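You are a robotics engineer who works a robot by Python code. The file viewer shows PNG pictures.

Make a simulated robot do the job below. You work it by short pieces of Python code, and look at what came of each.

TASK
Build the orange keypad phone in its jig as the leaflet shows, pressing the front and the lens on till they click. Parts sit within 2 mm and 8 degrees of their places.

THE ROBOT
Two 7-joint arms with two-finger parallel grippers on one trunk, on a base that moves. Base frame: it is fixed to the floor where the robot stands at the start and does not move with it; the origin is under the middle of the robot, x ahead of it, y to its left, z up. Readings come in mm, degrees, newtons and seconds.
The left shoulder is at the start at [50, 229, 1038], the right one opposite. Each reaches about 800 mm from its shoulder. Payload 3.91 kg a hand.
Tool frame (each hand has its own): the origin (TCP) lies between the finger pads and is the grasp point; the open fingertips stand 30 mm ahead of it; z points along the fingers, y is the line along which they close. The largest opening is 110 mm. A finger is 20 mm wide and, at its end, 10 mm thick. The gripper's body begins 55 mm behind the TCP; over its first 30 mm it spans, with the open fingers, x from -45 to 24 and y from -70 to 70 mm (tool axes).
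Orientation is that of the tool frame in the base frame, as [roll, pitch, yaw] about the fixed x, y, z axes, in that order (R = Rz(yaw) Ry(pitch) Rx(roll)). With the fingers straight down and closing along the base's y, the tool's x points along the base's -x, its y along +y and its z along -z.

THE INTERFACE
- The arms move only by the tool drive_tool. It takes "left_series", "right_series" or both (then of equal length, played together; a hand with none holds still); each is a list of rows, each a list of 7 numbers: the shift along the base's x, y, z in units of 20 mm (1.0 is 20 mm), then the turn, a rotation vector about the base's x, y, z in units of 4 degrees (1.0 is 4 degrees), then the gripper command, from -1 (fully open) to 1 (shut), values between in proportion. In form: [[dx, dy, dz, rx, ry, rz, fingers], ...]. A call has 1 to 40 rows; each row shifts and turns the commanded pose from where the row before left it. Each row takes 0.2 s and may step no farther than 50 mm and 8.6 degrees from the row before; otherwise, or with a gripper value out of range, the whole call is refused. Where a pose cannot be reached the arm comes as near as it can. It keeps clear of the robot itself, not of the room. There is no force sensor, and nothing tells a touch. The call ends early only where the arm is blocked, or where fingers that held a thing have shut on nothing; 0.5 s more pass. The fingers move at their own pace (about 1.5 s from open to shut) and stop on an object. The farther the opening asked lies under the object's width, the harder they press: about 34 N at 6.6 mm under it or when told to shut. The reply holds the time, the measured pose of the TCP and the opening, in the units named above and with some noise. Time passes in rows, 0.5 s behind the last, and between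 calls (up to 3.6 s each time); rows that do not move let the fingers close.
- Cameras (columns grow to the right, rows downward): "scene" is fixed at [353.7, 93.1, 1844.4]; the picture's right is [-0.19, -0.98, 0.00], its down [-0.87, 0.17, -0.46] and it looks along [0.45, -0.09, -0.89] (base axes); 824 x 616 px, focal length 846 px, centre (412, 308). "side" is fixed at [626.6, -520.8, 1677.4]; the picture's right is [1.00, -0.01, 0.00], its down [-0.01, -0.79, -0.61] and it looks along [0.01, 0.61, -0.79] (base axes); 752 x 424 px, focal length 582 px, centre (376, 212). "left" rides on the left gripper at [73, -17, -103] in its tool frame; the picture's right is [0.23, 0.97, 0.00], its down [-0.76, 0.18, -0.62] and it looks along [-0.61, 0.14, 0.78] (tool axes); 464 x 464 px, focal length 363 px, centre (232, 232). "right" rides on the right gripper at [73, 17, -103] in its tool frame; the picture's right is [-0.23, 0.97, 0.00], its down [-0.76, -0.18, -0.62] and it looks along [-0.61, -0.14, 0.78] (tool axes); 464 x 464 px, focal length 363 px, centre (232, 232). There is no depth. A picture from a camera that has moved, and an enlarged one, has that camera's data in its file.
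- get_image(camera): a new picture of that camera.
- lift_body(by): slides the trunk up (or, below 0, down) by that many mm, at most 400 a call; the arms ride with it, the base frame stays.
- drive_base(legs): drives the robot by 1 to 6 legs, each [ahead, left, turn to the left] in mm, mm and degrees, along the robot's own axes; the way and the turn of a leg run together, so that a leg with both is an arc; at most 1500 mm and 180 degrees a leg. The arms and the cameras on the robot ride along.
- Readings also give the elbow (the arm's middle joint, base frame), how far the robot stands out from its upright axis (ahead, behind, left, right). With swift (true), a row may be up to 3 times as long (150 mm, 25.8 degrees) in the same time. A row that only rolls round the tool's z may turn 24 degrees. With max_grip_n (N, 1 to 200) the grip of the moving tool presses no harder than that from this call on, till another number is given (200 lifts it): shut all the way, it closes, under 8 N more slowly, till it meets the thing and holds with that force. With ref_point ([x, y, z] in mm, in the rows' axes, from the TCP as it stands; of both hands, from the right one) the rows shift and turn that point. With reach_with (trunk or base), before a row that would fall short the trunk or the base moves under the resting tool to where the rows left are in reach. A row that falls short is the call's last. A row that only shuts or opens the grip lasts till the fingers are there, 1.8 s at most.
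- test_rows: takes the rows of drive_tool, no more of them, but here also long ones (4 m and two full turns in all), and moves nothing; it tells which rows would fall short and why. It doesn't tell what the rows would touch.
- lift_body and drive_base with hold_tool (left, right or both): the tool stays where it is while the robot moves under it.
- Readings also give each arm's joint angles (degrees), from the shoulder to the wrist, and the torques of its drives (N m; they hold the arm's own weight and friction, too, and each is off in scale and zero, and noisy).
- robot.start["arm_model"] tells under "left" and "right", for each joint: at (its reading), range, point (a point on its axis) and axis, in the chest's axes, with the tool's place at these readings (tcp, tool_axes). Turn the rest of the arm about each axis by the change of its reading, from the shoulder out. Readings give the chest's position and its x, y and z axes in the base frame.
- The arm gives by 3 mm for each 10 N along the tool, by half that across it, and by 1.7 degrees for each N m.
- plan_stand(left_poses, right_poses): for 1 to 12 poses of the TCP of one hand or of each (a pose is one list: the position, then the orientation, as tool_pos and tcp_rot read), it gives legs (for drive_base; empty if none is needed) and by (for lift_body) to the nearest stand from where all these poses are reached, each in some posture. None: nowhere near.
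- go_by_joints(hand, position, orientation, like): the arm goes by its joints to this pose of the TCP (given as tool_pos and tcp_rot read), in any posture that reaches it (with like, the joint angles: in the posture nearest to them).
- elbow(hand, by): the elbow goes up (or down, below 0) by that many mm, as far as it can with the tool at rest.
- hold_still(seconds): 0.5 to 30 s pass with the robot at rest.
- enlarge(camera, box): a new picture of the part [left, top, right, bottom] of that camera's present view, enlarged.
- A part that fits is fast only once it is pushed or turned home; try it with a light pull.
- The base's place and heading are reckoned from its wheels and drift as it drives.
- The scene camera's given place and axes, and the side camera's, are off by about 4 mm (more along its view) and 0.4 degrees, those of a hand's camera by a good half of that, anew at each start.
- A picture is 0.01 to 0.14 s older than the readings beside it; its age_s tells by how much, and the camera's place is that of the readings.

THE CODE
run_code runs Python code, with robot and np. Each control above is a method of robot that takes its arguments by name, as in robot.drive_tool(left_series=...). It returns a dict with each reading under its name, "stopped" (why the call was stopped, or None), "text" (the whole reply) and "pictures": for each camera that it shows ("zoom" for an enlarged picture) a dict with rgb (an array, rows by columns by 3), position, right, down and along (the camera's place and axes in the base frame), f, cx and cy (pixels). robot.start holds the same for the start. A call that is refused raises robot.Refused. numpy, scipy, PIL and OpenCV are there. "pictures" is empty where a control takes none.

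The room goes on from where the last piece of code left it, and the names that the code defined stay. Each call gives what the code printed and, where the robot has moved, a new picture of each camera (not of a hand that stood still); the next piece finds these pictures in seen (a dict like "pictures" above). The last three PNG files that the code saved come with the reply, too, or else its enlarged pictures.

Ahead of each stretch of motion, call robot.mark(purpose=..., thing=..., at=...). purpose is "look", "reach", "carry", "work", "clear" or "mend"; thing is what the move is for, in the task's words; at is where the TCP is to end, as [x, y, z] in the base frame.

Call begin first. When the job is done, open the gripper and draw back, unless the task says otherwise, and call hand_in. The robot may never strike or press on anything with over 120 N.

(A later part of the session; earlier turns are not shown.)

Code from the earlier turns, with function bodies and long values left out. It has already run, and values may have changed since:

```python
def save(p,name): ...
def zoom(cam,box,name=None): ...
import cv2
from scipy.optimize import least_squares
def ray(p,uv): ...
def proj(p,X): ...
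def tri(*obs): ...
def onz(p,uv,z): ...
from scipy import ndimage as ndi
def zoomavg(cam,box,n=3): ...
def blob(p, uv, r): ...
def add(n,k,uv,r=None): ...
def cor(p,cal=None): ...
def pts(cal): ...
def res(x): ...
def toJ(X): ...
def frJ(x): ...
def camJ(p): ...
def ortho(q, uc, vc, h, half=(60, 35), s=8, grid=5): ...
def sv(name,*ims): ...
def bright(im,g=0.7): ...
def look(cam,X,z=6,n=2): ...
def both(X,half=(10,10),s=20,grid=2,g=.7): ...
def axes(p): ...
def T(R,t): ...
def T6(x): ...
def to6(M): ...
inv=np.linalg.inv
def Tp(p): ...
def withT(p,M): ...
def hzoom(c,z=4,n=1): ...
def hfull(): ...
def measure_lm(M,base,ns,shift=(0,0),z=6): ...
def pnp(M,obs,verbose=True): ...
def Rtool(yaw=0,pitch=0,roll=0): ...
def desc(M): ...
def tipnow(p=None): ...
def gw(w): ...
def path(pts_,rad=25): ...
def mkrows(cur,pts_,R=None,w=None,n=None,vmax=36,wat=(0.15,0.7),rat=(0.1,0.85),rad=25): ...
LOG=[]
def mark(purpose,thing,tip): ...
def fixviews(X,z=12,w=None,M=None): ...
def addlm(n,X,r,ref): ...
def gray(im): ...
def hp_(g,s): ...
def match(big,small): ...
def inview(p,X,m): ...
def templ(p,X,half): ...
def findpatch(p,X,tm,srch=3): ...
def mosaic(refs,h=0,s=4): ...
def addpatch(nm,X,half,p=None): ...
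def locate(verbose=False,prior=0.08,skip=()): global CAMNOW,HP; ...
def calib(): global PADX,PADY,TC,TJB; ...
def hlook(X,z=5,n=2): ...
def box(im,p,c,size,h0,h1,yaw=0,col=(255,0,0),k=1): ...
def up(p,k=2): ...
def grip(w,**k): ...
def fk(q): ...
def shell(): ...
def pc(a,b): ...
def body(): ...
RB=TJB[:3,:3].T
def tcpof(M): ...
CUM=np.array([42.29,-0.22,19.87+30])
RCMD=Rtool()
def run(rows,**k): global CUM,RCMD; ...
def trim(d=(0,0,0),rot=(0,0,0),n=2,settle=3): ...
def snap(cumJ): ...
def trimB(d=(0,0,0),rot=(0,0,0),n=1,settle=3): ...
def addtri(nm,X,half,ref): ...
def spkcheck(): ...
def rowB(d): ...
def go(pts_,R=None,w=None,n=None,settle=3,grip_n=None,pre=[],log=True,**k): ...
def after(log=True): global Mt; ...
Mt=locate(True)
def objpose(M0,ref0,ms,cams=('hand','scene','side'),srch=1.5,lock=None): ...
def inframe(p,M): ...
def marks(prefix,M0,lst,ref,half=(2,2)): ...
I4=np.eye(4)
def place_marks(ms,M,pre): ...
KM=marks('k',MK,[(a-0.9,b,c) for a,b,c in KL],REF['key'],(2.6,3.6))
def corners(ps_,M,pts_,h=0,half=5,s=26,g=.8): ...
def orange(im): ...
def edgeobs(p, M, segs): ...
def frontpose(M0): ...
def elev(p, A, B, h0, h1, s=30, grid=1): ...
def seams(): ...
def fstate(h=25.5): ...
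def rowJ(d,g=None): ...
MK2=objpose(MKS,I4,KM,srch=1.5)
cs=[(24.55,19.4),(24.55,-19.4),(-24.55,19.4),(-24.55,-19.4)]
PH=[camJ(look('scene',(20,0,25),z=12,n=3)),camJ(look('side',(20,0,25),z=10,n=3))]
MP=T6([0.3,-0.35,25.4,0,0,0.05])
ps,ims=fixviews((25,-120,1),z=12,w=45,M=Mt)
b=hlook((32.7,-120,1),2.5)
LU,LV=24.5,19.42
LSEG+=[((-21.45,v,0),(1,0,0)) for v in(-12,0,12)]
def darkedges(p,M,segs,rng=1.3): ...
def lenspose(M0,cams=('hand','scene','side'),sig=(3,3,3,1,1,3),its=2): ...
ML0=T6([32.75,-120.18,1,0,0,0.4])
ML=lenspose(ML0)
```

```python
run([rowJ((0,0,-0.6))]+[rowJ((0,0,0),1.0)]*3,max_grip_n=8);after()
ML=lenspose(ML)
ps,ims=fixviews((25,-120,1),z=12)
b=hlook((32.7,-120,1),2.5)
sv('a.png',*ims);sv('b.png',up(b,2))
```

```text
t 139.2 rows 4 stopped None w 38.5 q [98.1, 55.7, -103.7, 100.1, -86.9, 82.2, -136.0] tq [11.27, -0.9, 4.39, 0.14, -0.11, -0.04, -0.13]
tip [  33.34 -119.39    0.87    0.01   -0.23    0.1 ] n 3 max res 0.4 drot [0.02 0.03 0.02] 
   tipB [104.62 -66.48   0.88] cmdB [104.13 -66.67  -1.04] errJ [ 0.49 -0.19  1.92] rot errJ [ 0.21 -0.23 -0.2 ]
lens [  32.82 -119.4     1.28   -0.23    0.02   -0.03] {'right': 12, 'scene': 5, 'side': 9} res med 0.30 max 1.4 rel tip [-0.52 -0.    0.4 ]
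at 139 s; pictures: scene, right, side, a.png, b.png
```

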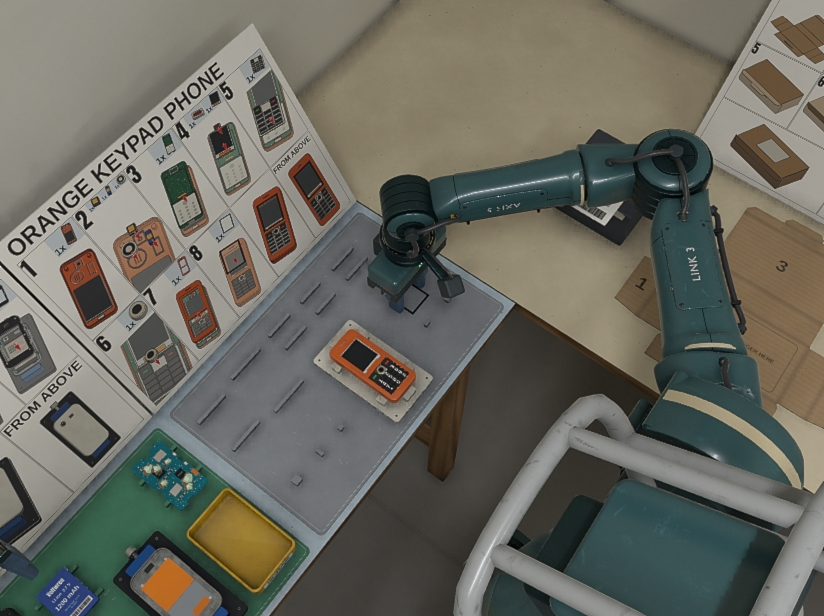

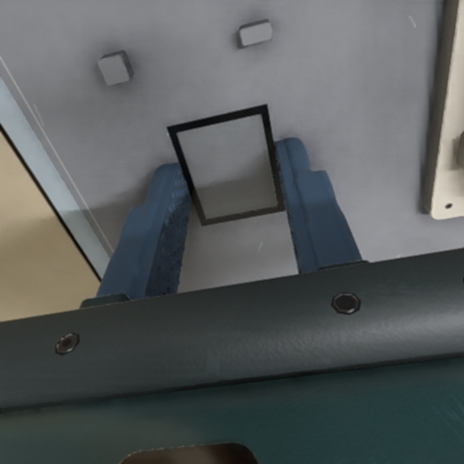

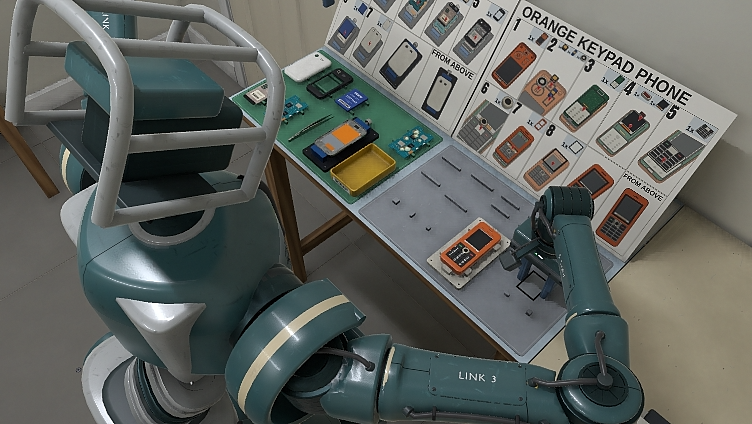

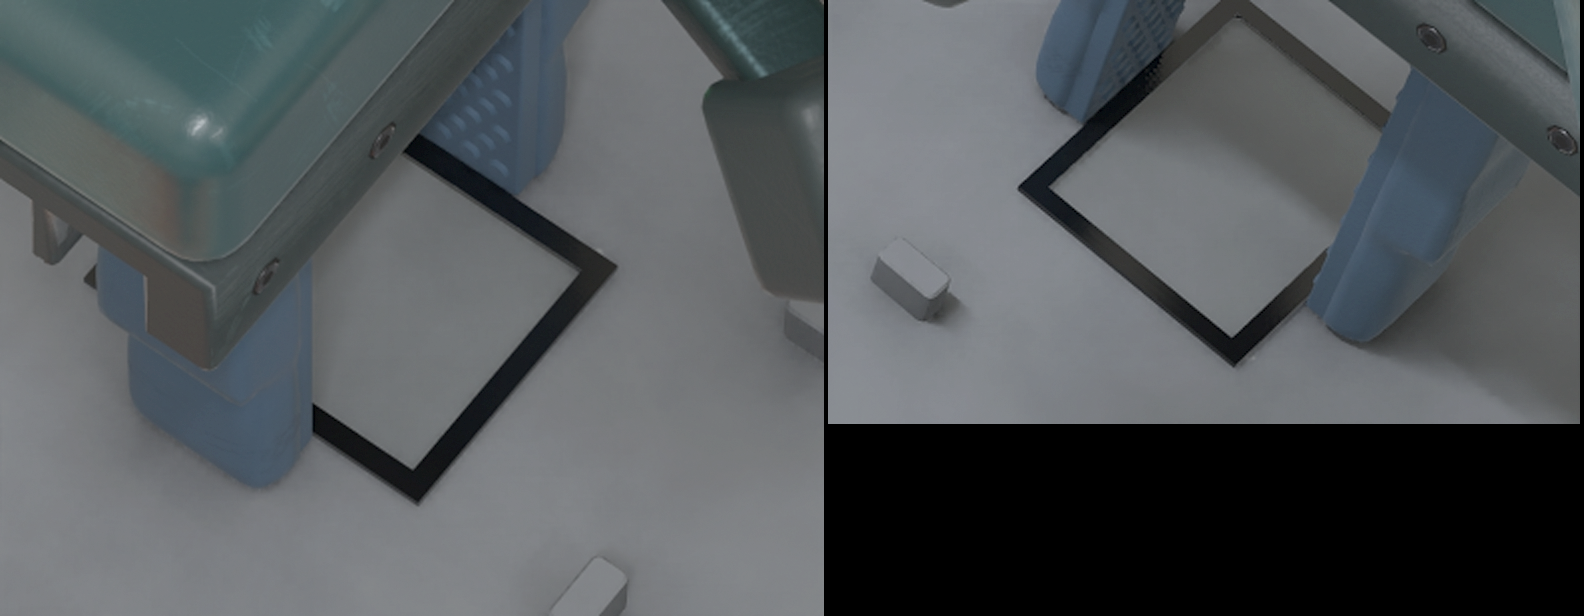

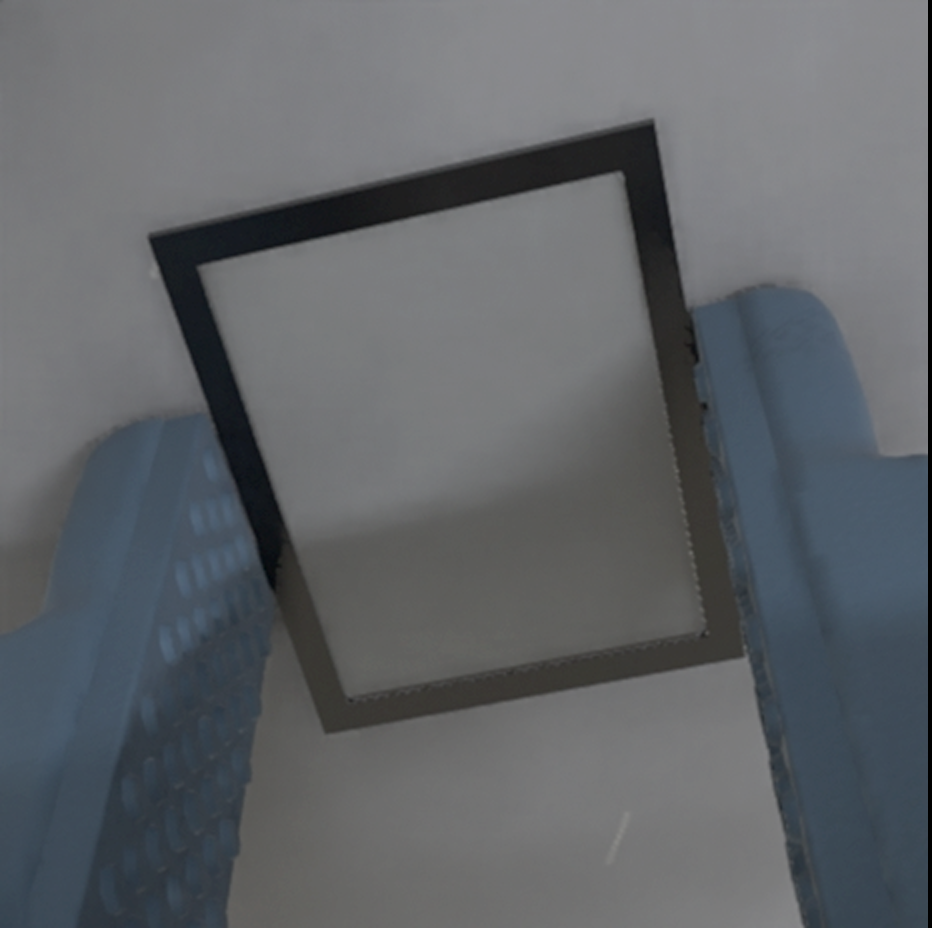

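```python
LIN=inv(Mt)@ML
REC=np.array([20.25,-0.33])
BIAS=np.array([-0.35,-1.0,0.4])
mark('carry','lens',(20.77,-0.33,26.5))
go([(32.8,-119.8,44),(20.77,-0.33,44),(20.77,-0.33,28.5)],Rtool(-0.1,0.1,-0.25),rad=16,n=14)
ML=lenspose(Mt@LIN);print('off',ML[:2,3]-REC,'offB',RB@np.r_[ML[:2,3]-REC,0])
ps,ims=fixviews((15,0,26),z=12)
b=hlook((20,0,26),2.5)
sv('a.png',*ims);sv('b.png',up(b,2))
```

```text
t 142.7 rows 17 stopped None w 38.5 q [101.2, 40.5, -102.2, 102.8, -83.0, 83.3, -118.7] tq [13.32, 0.02, 5.36, -0.28, -0.02, -0.1, -0.12]
tip [20.5  -0.86 28.63 -0.01 -0.2   0.15] n 4 max res 0.9 drot [ 0.    0.04 -0.  ] 
   tipB [15.82 13.08 28.63] cmdB [15.26 14.62 28.1 ] errJ [-0.62 -1.53  0.53] rot errJ [ 0.24 -0.3   0.25]
   miss [-0.27 -0.53  0.13]
lens [19.98 -0.86 29.07 -0.14  0.07  0.05] {'right': 13, 'scene': 5, 'side': 8} res med 0.28 max 1.1 rel tip [-0.53  0.    0.44]
off [-0.27 -0.53] offB [ 0.15 -0.58  0.  ]
at 143 s; pictures: scene, right, side, a.png, b.png
```

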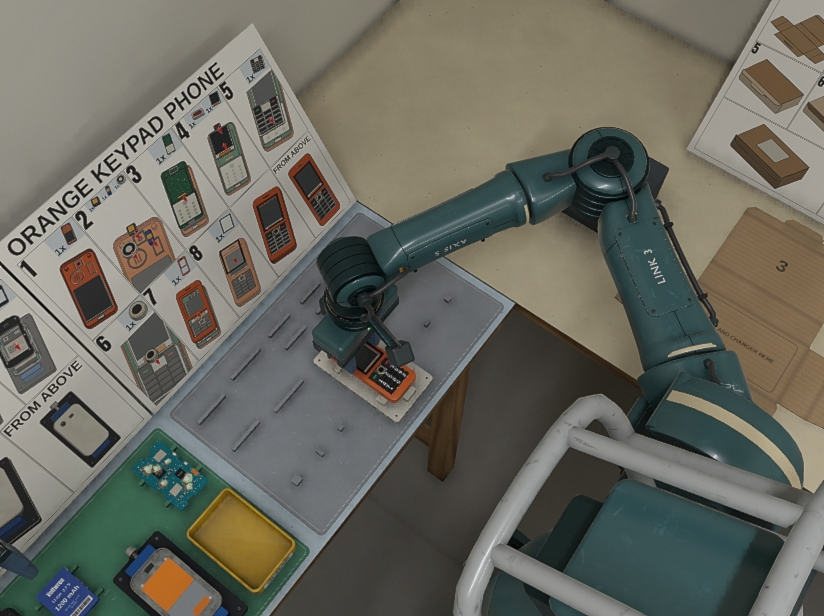

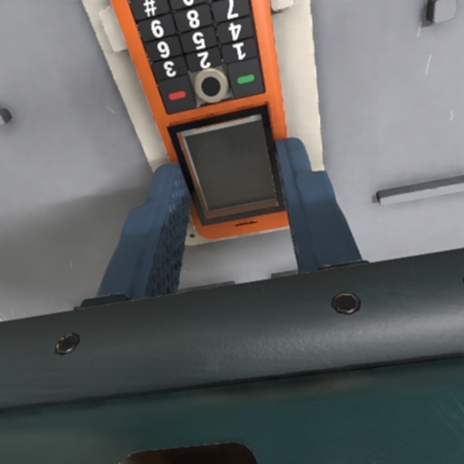

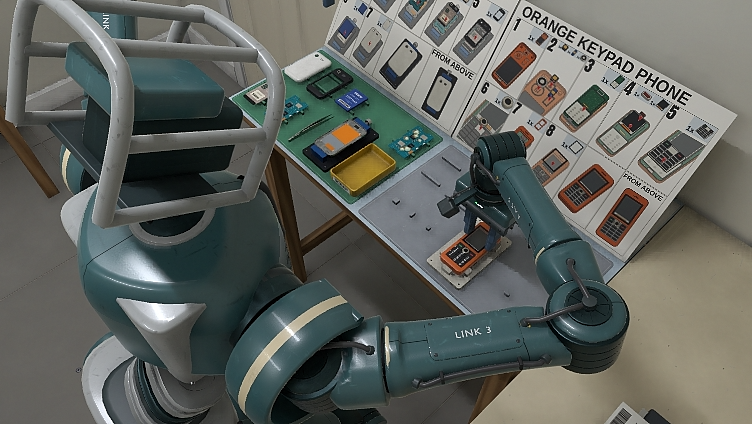

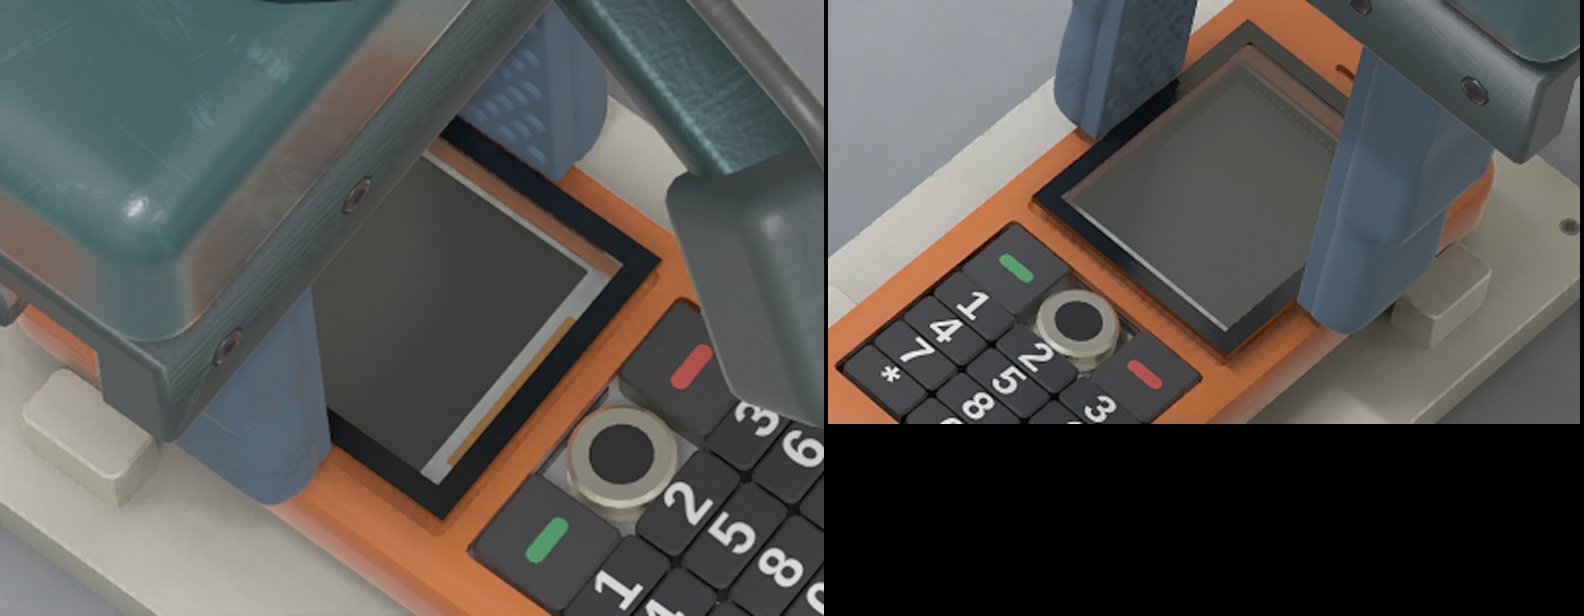

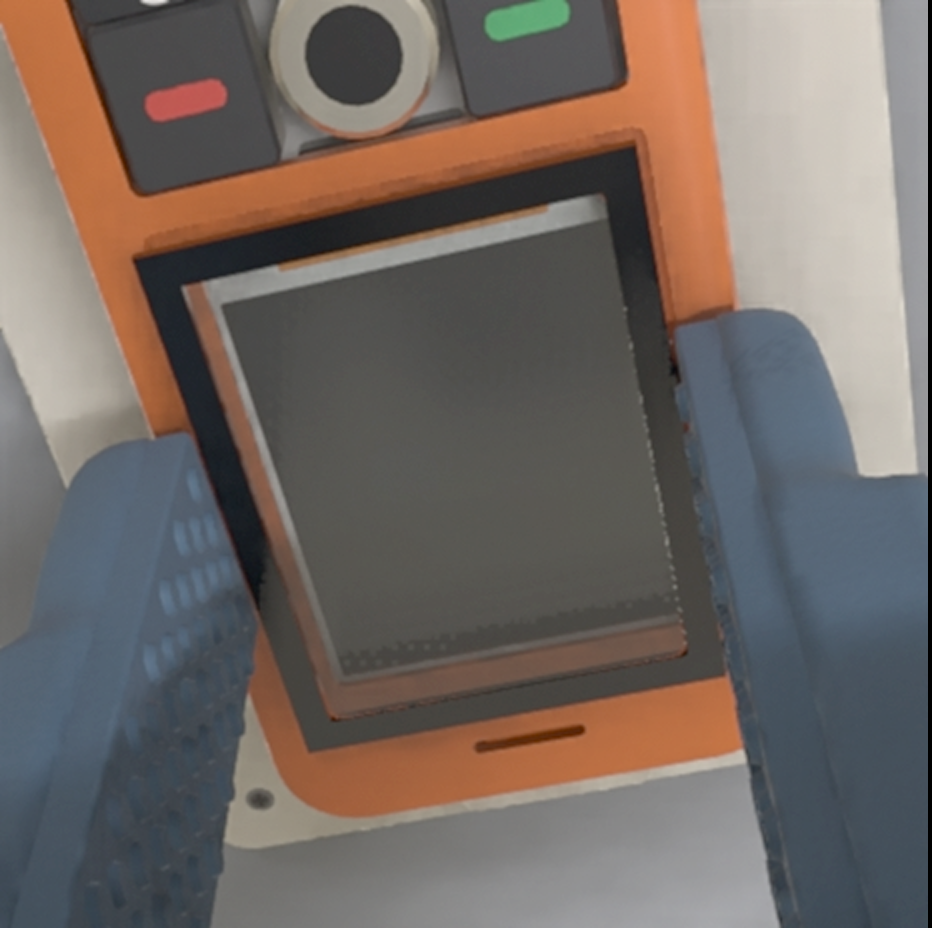

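```python
trimB((-0.1,0.55,-2.1),(0,0,0))
ML=lenspose(Mt@LIN);print('off',ML[:2,3]-REC,'offB',RB@np.r_[ML[:2,3]-REC,0])
MR=T6([REC[0],REC[1],25.4,0,0,0])
def lensview(h=0):
    ims=[]
    for c_ in cs:
        X=(MR@np.r_[c_,0,1])[:3]
        ps=[camJ(look('scene',X,z=16)),camJ(look('side',X,z=14)),hlook(X,6)]
        ims+=corners(ps,MR,[(c_[0]*.96,c_[1]*.95)],h,4,35)
    return ims
sv('a.png',*lensview())
```

```text
t 143.6 rows 4 stopped None w 38.5 q [101.0, 40.5, -102.3, 102.8, -83.2, 83.1, -118.6] tq [13.56, -0.96, 5.59, -0.16, -0.04, -0.04, -0.08]
tip [20.52 -0.79 26.54 -0.03 -0.25  0.12] n 4 max res 1.0 drot [ 0.04  0.1  -0.03] 
   tipB [15.79 13.13 26.53] cmdB [15.16 15.17 26.  ] errJ [-0.9  -1.94  0.54] rot errJ [ 0.22 -0.35  0.22]
lens [19.96 -0.79 27.05 -0.12  0.11  0.04] {'right': 13, 'scene': 5, 'side': 8} res med 0.22 max 1.0 rel tip [-0.56  0.    0.52]
off [-0.29 -0.46] offB [ 0.09 -0.54  0.  ]
at 144 s; pictures: scene, side, a.png
```

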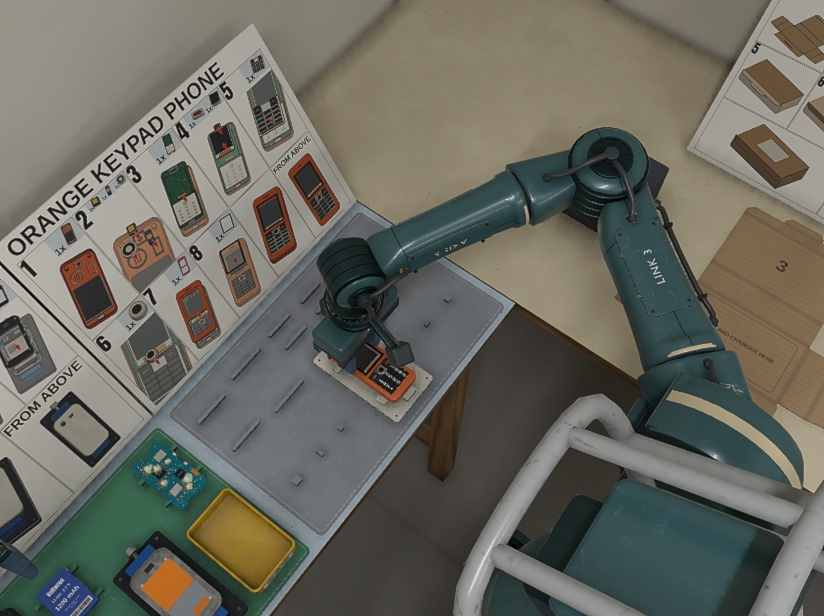

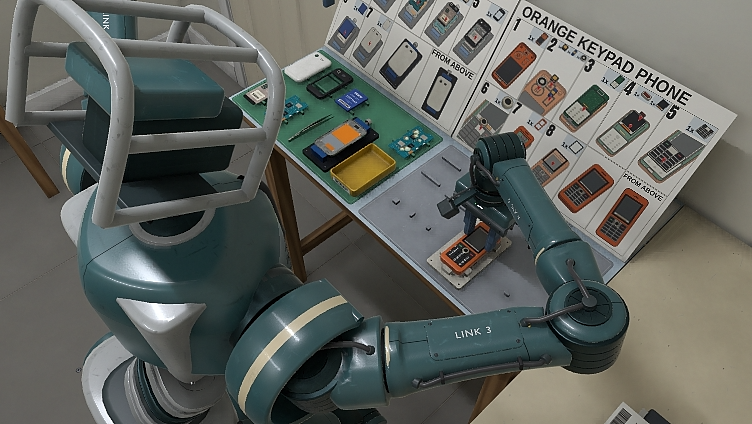

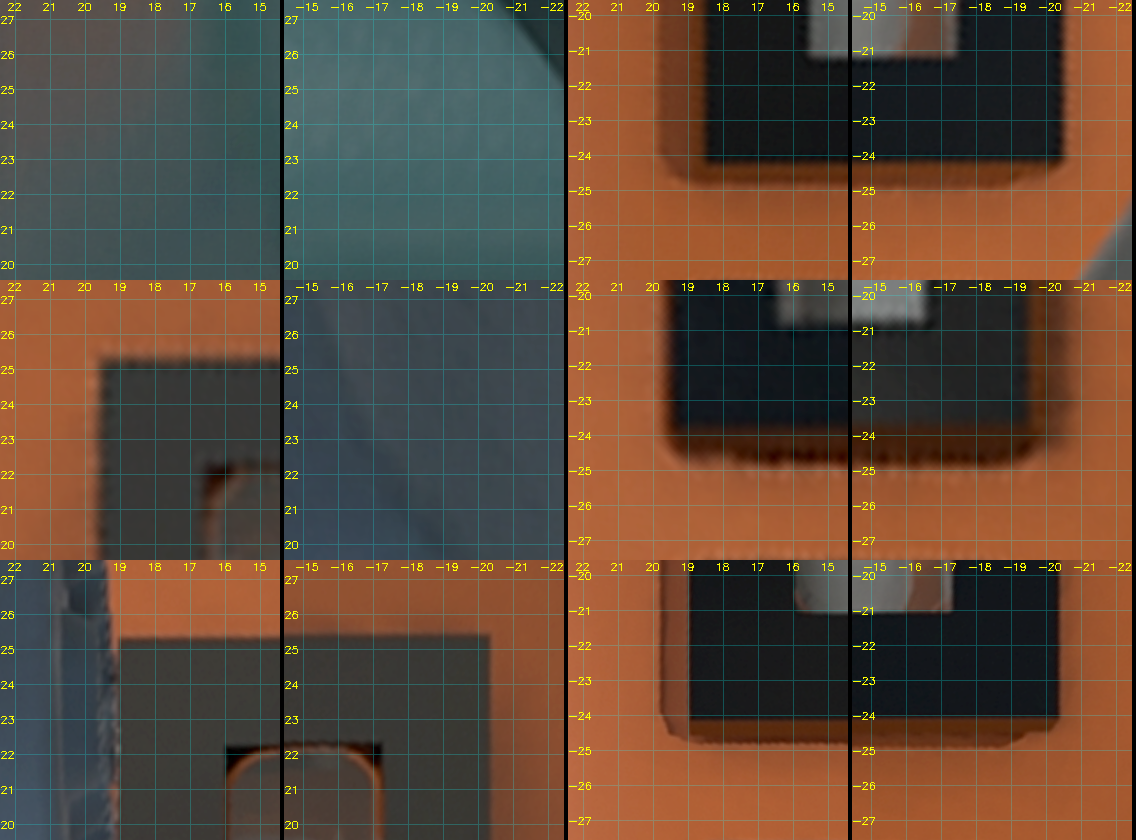

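```python
mark('clear','lens',(20.5,-0.8,26.5))
grip(43);after()
ML=lenspose(T6([20.1,-0.6,26.1,0,0,0]),sig=(3,3,3,3,3,3));print('off',ML[:2,3]-REC)
sv('a.png',*lensview())
```

```text
t 144.2 rows 1 stopped None w 43.5 q [101.0, 40.5, -102.3, 102.8, -83.2, 83.1, -118.6] tq [13.41, -0.76, 5.2, -0.22, -0.02, -0.08, -0.03]
tip [20.52 -0.79 26.54 -0.03 -0.25  0.11] n 5 max res 1.2 drot [ 0.05  0.09 -0.03] 
   tipB [15.78 13.14 26.54] cmdB [15.16 15.17 26.  ] errJ [-0.9  -1.93  0.54] rot errJ [ 0.22 -0.35  0.21]
lens [19.98 -0.66 26.96 -0.1   0.13  0.08] {'right': 15, 'scene': 5, 'side': 9} res med 0.41 max 11.5 rel tip [-0.54  0.13  0.42]
off [-0.27 -0.33]
at 144 s; pictures: scene, right, side, a.png
```

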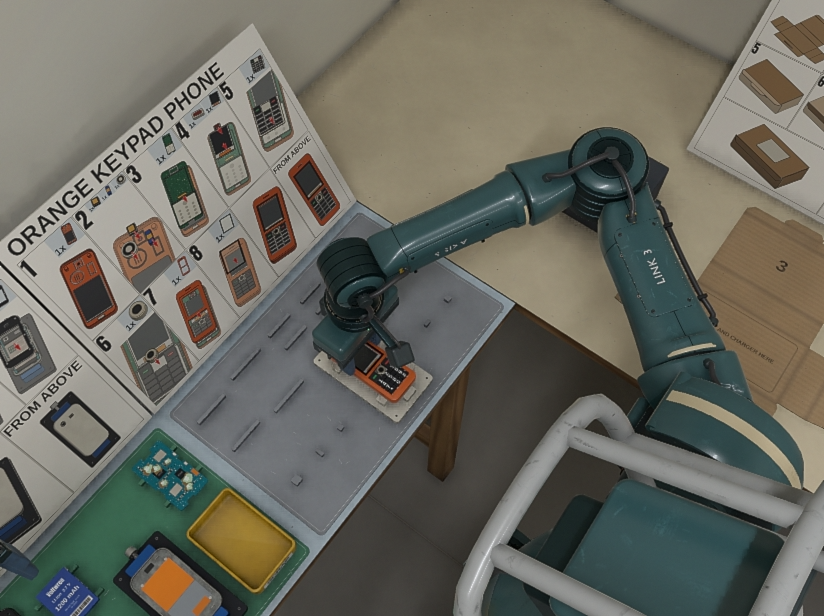

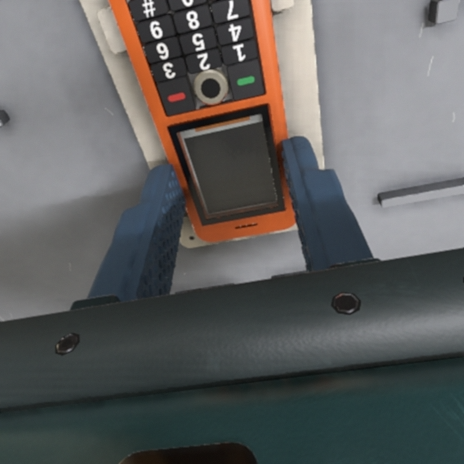

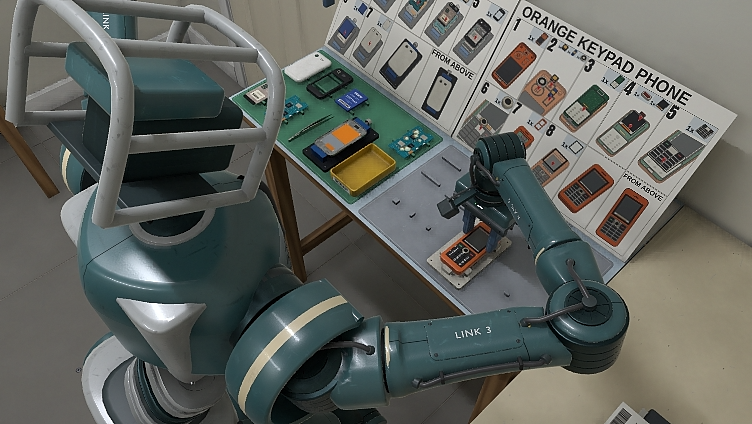

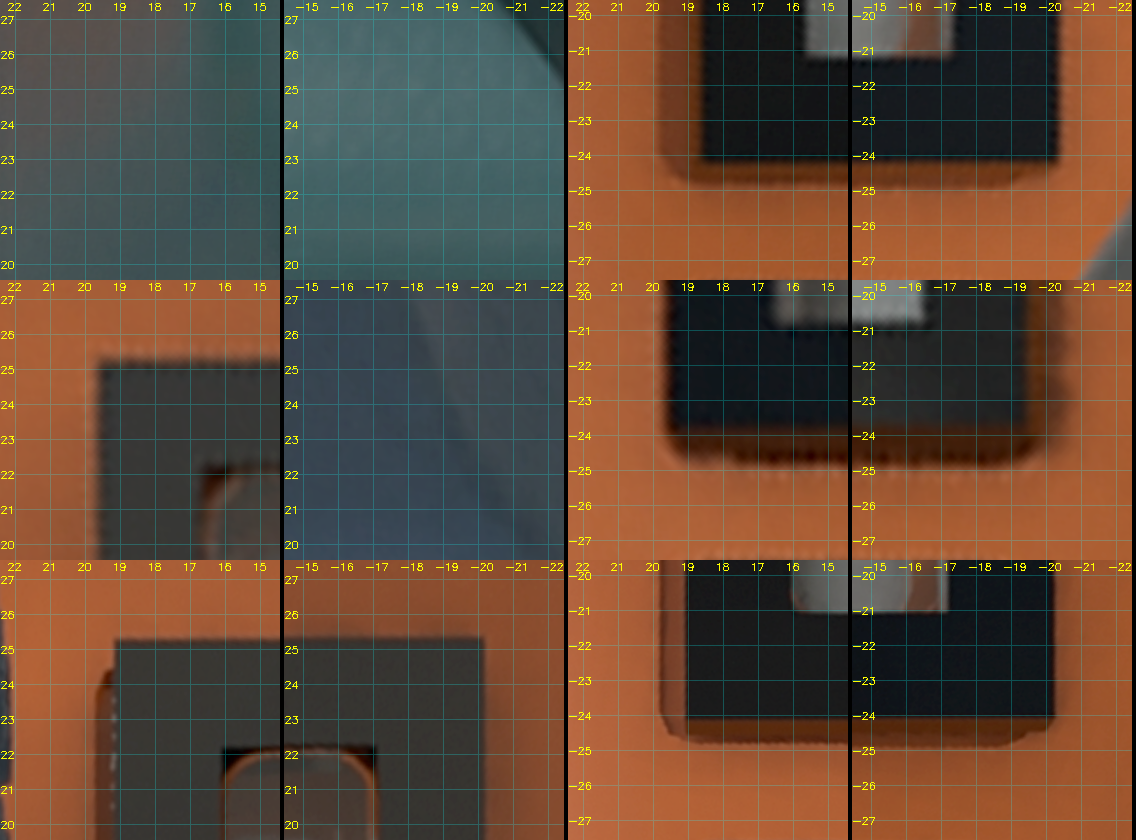

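```python
mark('work','lens',(20.5,-0.3,26))
g=gw(14)
run([rowB((0,0.2,2.2)),rowB((0,0.2,1.6)),rowJ((0,0,0),g)]+[rowJ((0,0,-d),g) for d in (1.2,1.2,1.0,1.0,1.2,1.5,1.6,1.6,1.5)]+[rowJ((0,0,0),g)]*1);after()
ML=lenspose(T6([20.1,-0.5,25.6,0,0,0]),sig=(3,3,3,3,3,3));print('off',ML[:2,3]-REC)
sv('a.png',*lensview())
```

```text
t 148.7 rows 13 stopped None w 13.5 q [100.6, 40.1, -102.1, 102.4, -83.5, 83.2, -118.7] tq [7.18, -1.39, 0.6, 0.69, 0.01, -0.28, -0.03]
tip [21.2   0.84 25.9  -0.06 -0.28  0.17] n 4 max res 0.9 drot [ 0.07  0.11 -0.01] 
   tipB [15.2 14.8 25.9] cmdB [15.16 15.57 18.  ] errJ [-0.48 -0.61  7.9 ] rot errJ [ 0.19 -0.38  0.27]
lens [19.93 -0.36 25.99  0.01  0.16  0.02] {'right': 9, 'scene': 5, 'side': 7} res med 0.29 max 2.0 rel tip [-1.27 -1.19  0.09]
off [-0.32 -0.03]
at 149 s; pictures: scene, right, side, a.png
```

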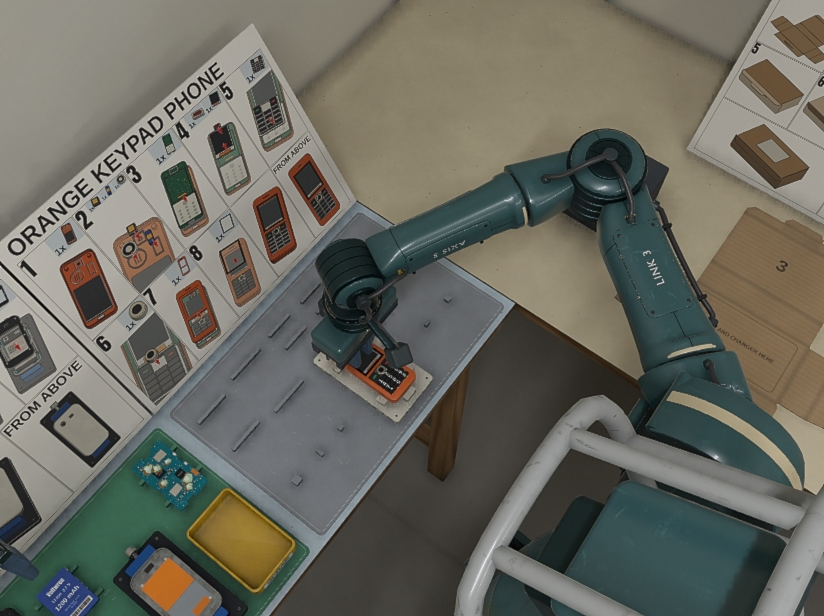

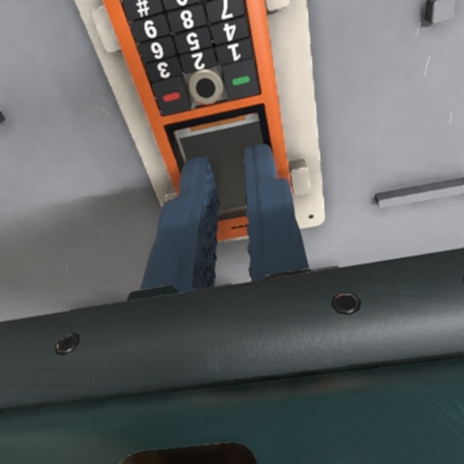

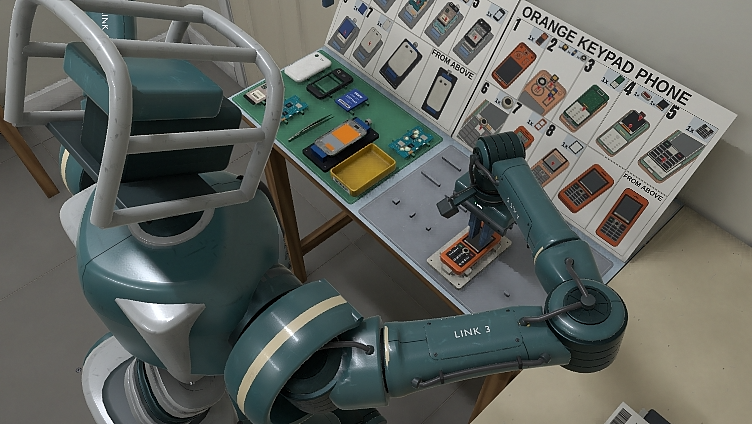

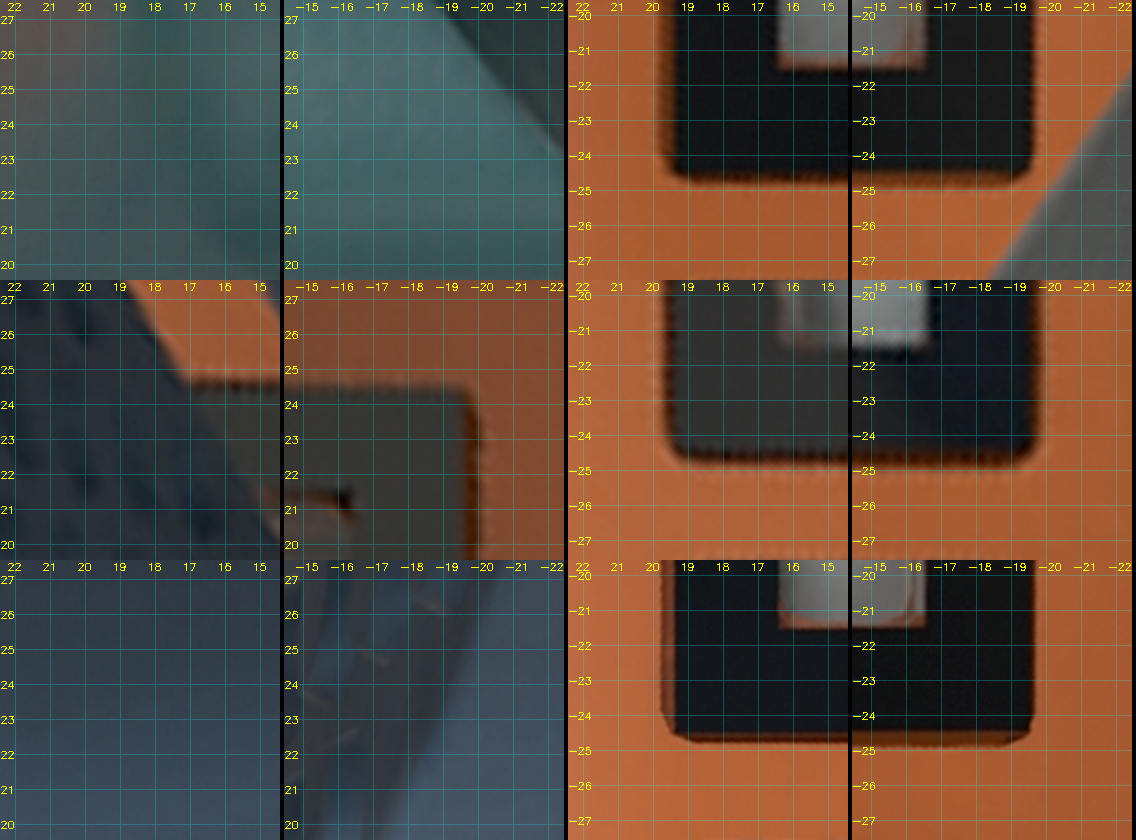

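```python
mark('clear','lens',(21,0,50))
g=gw(14);g2=gw(60)
run([rowJ((0,0,d),g) for d in (4,6,8)]+[rowJ((0,0,d),g2) for d in (8,6)]);after()
ML=lenspose(T6([20.2,-0.35,25.4,0,0,0]),sig=(3,3,3,3,3,3));print('off',ML[:2,3]-REC)
MK3=objpose(MK2,I4,KM)
sv('a.png',*lensview())
b=hlook((0,0,25),2)
sv('b.png',up(b,2))
```

```text
t 150.1 rows 5 stopped None w 60.6 q [102.8, 40.1, -100.3, 101.9, -80.9, 86.3, -118.8] tq [13.43, -0.18, 5.58, 0.12, -0.02, -0.04, -0.1]
tip [21.49  0.18 50.66 -0.16  0.05 -0.24] n 7 max res 0.3 drot [0.05 0.04 0.03] 
   tipB [15.86 14.51 50.66] cmdB [15.16 15.58 50.  ] errJ [-0.19 -1.26  0.66] rot errJ [ 0.09 -0.05 -0.14]
lens [19.91 -0.26 26.39 -1.01  0.09 -0.35] {'right': 16, 'scene': 6, 'side': 9} res med 1.41 max 11.6 rel tip [ -1.57  -0.44 -24.27]
off [-0.34  0.07]
obj [-26.81  -0.42  25.54   0.05  -0.1    0.07] {'right': 6, 'scene': 10, 'side': 10} res med 0.30 max 1.2
at 150 s; pictures: scene, right, side, a.png, b.png
```

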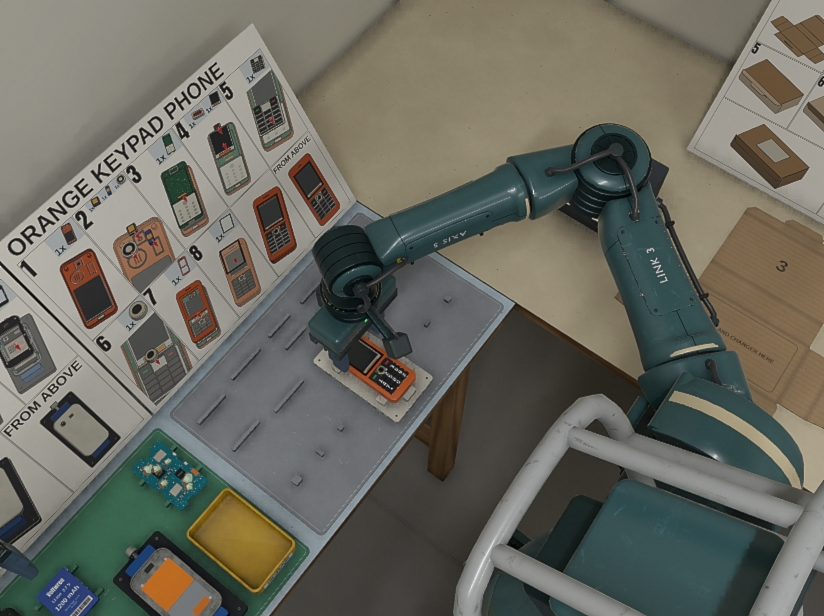

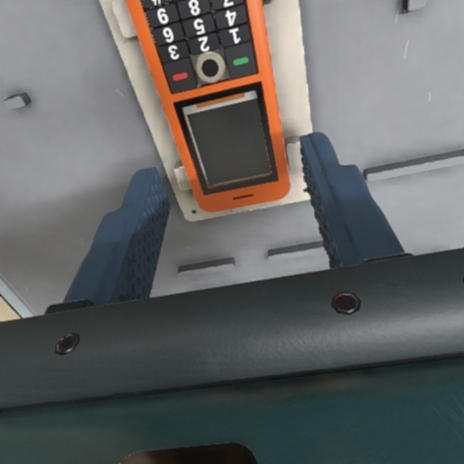

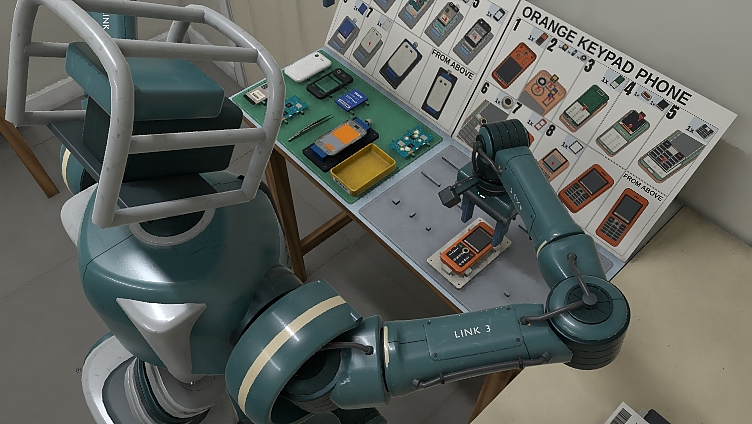

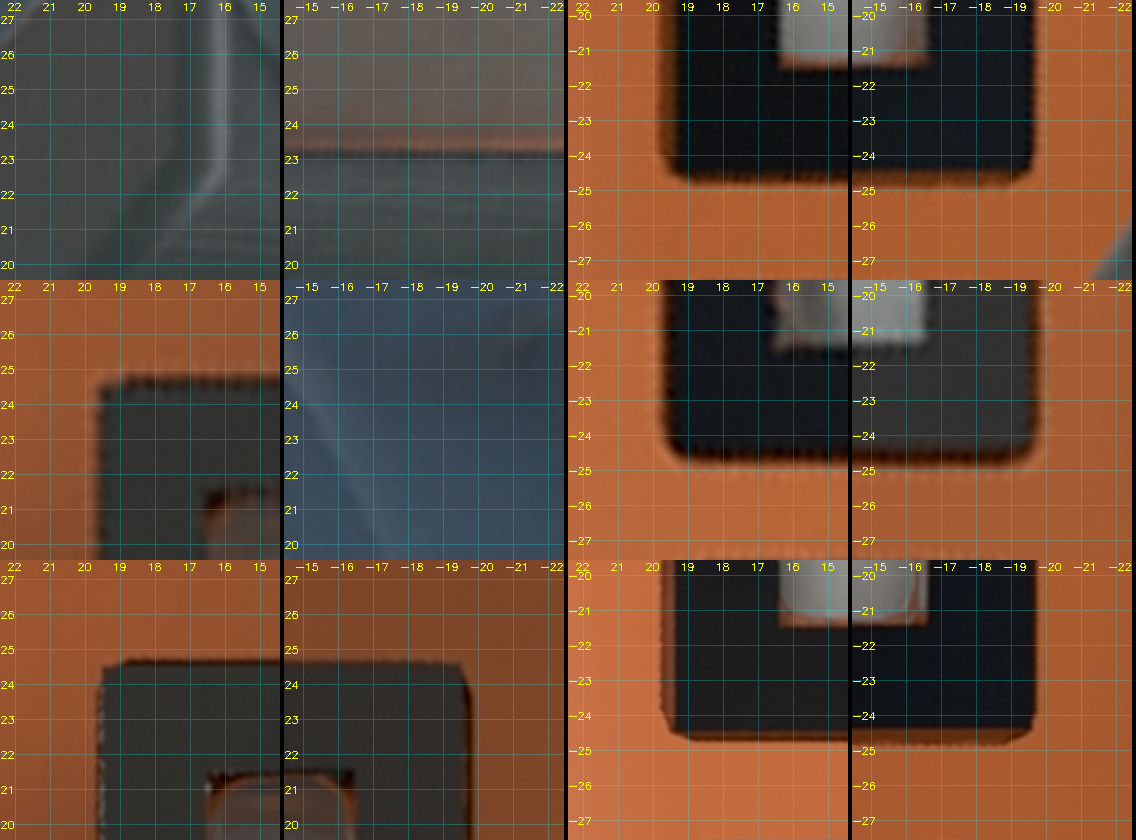

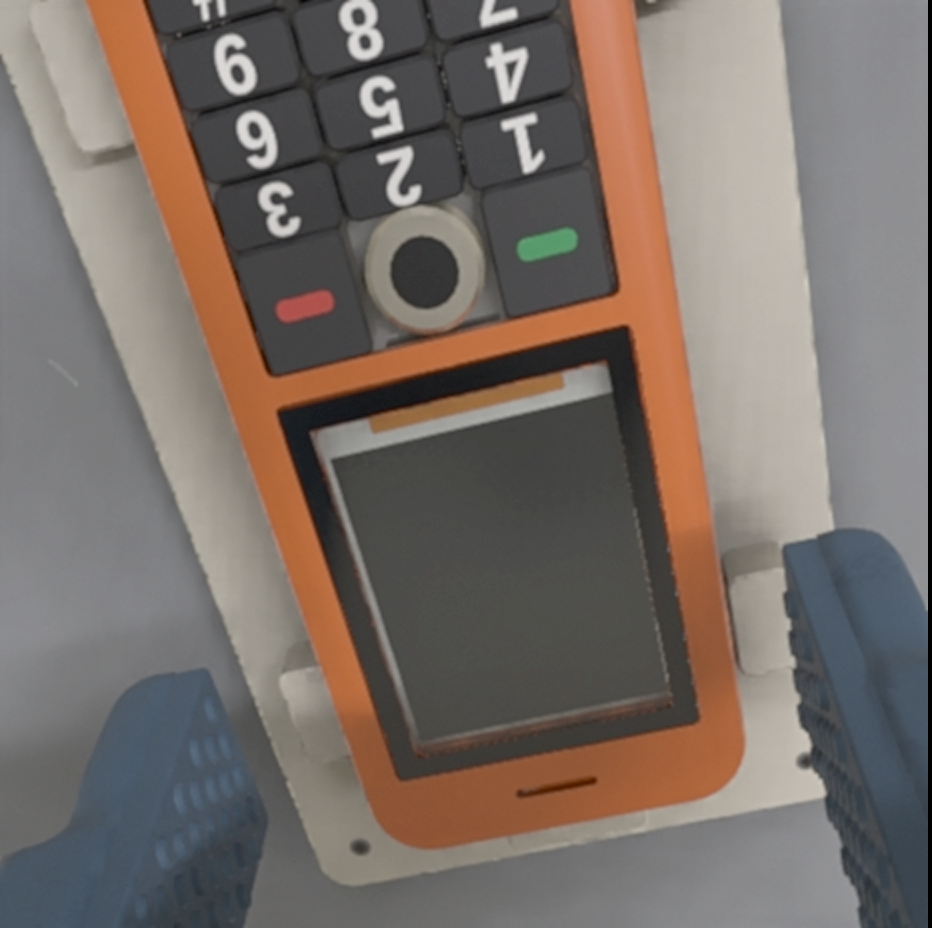

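```python
tgt=(-10,-120,170)
rows=mkrows(T(RCMD,CUM),[np.array((21.5,1,130.)),np.add(tgt,(0,0,30.))],RCMD,110,8,rad=30)
t_=robot.test_rows(right_series=[[float(v) for v in r] for r in rows]);print(t_['text'][:500])
```

```text
every row is in reach
at 150 s; pictures: scene, side
```

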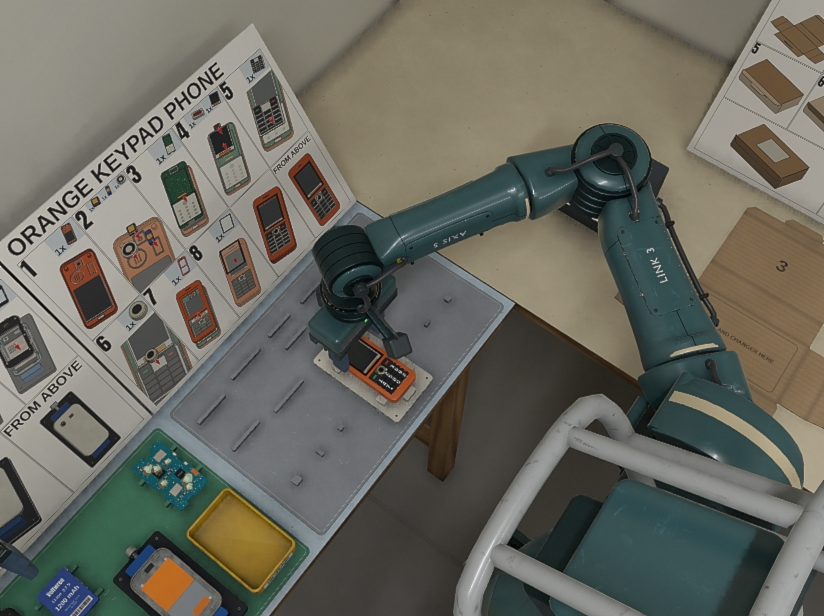

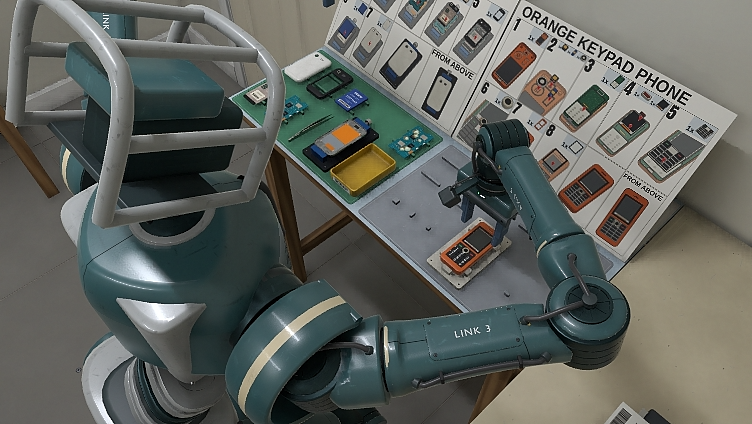

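```python
lf=zoomavg('scene',[235,140,355,275],2)
tgt=(0,-70,170)
rows=mkrows(T(RCMD,CUM),[np.array((21.5,1,130.)),np.add(tgt,(0,0,30.))],RCMD,110,7,rad=30,wat=(0,0.5))
mark('clear','orange keypad phone',tgt)
run(rows)
a=camJ(look('scene',(0,0,22),z=7,n=2));b=camJ(look('side',(0,0,22),z=6,n=2))
sv('a.png',bright(lf['rgb']),bright(ortho(a,0,0,25.4,(68,40),5,0) if False else a['rgb']));sv('b.png',up(b,2))
MK4=objpose(MK2,I4,KM,cams=('scene','side'))
```

```text
t 151.8 rows 7 stopped None w 109.6 q [114.8, 51.0, -94.3, 102.3, -71.5, 101.3, -126.9] tq [12.07, -2.51, 5.01, -1.16, 0.04, -0.01, -0.1]
obj [-26.84  -0.42  25.57   0.06  -0.09   0.04] {'right': 0, 'scene': 10, 'side': 10} res med 0.23 max 0.6
at 152 s; pictures: scene, right, side, a.png, b.png
```

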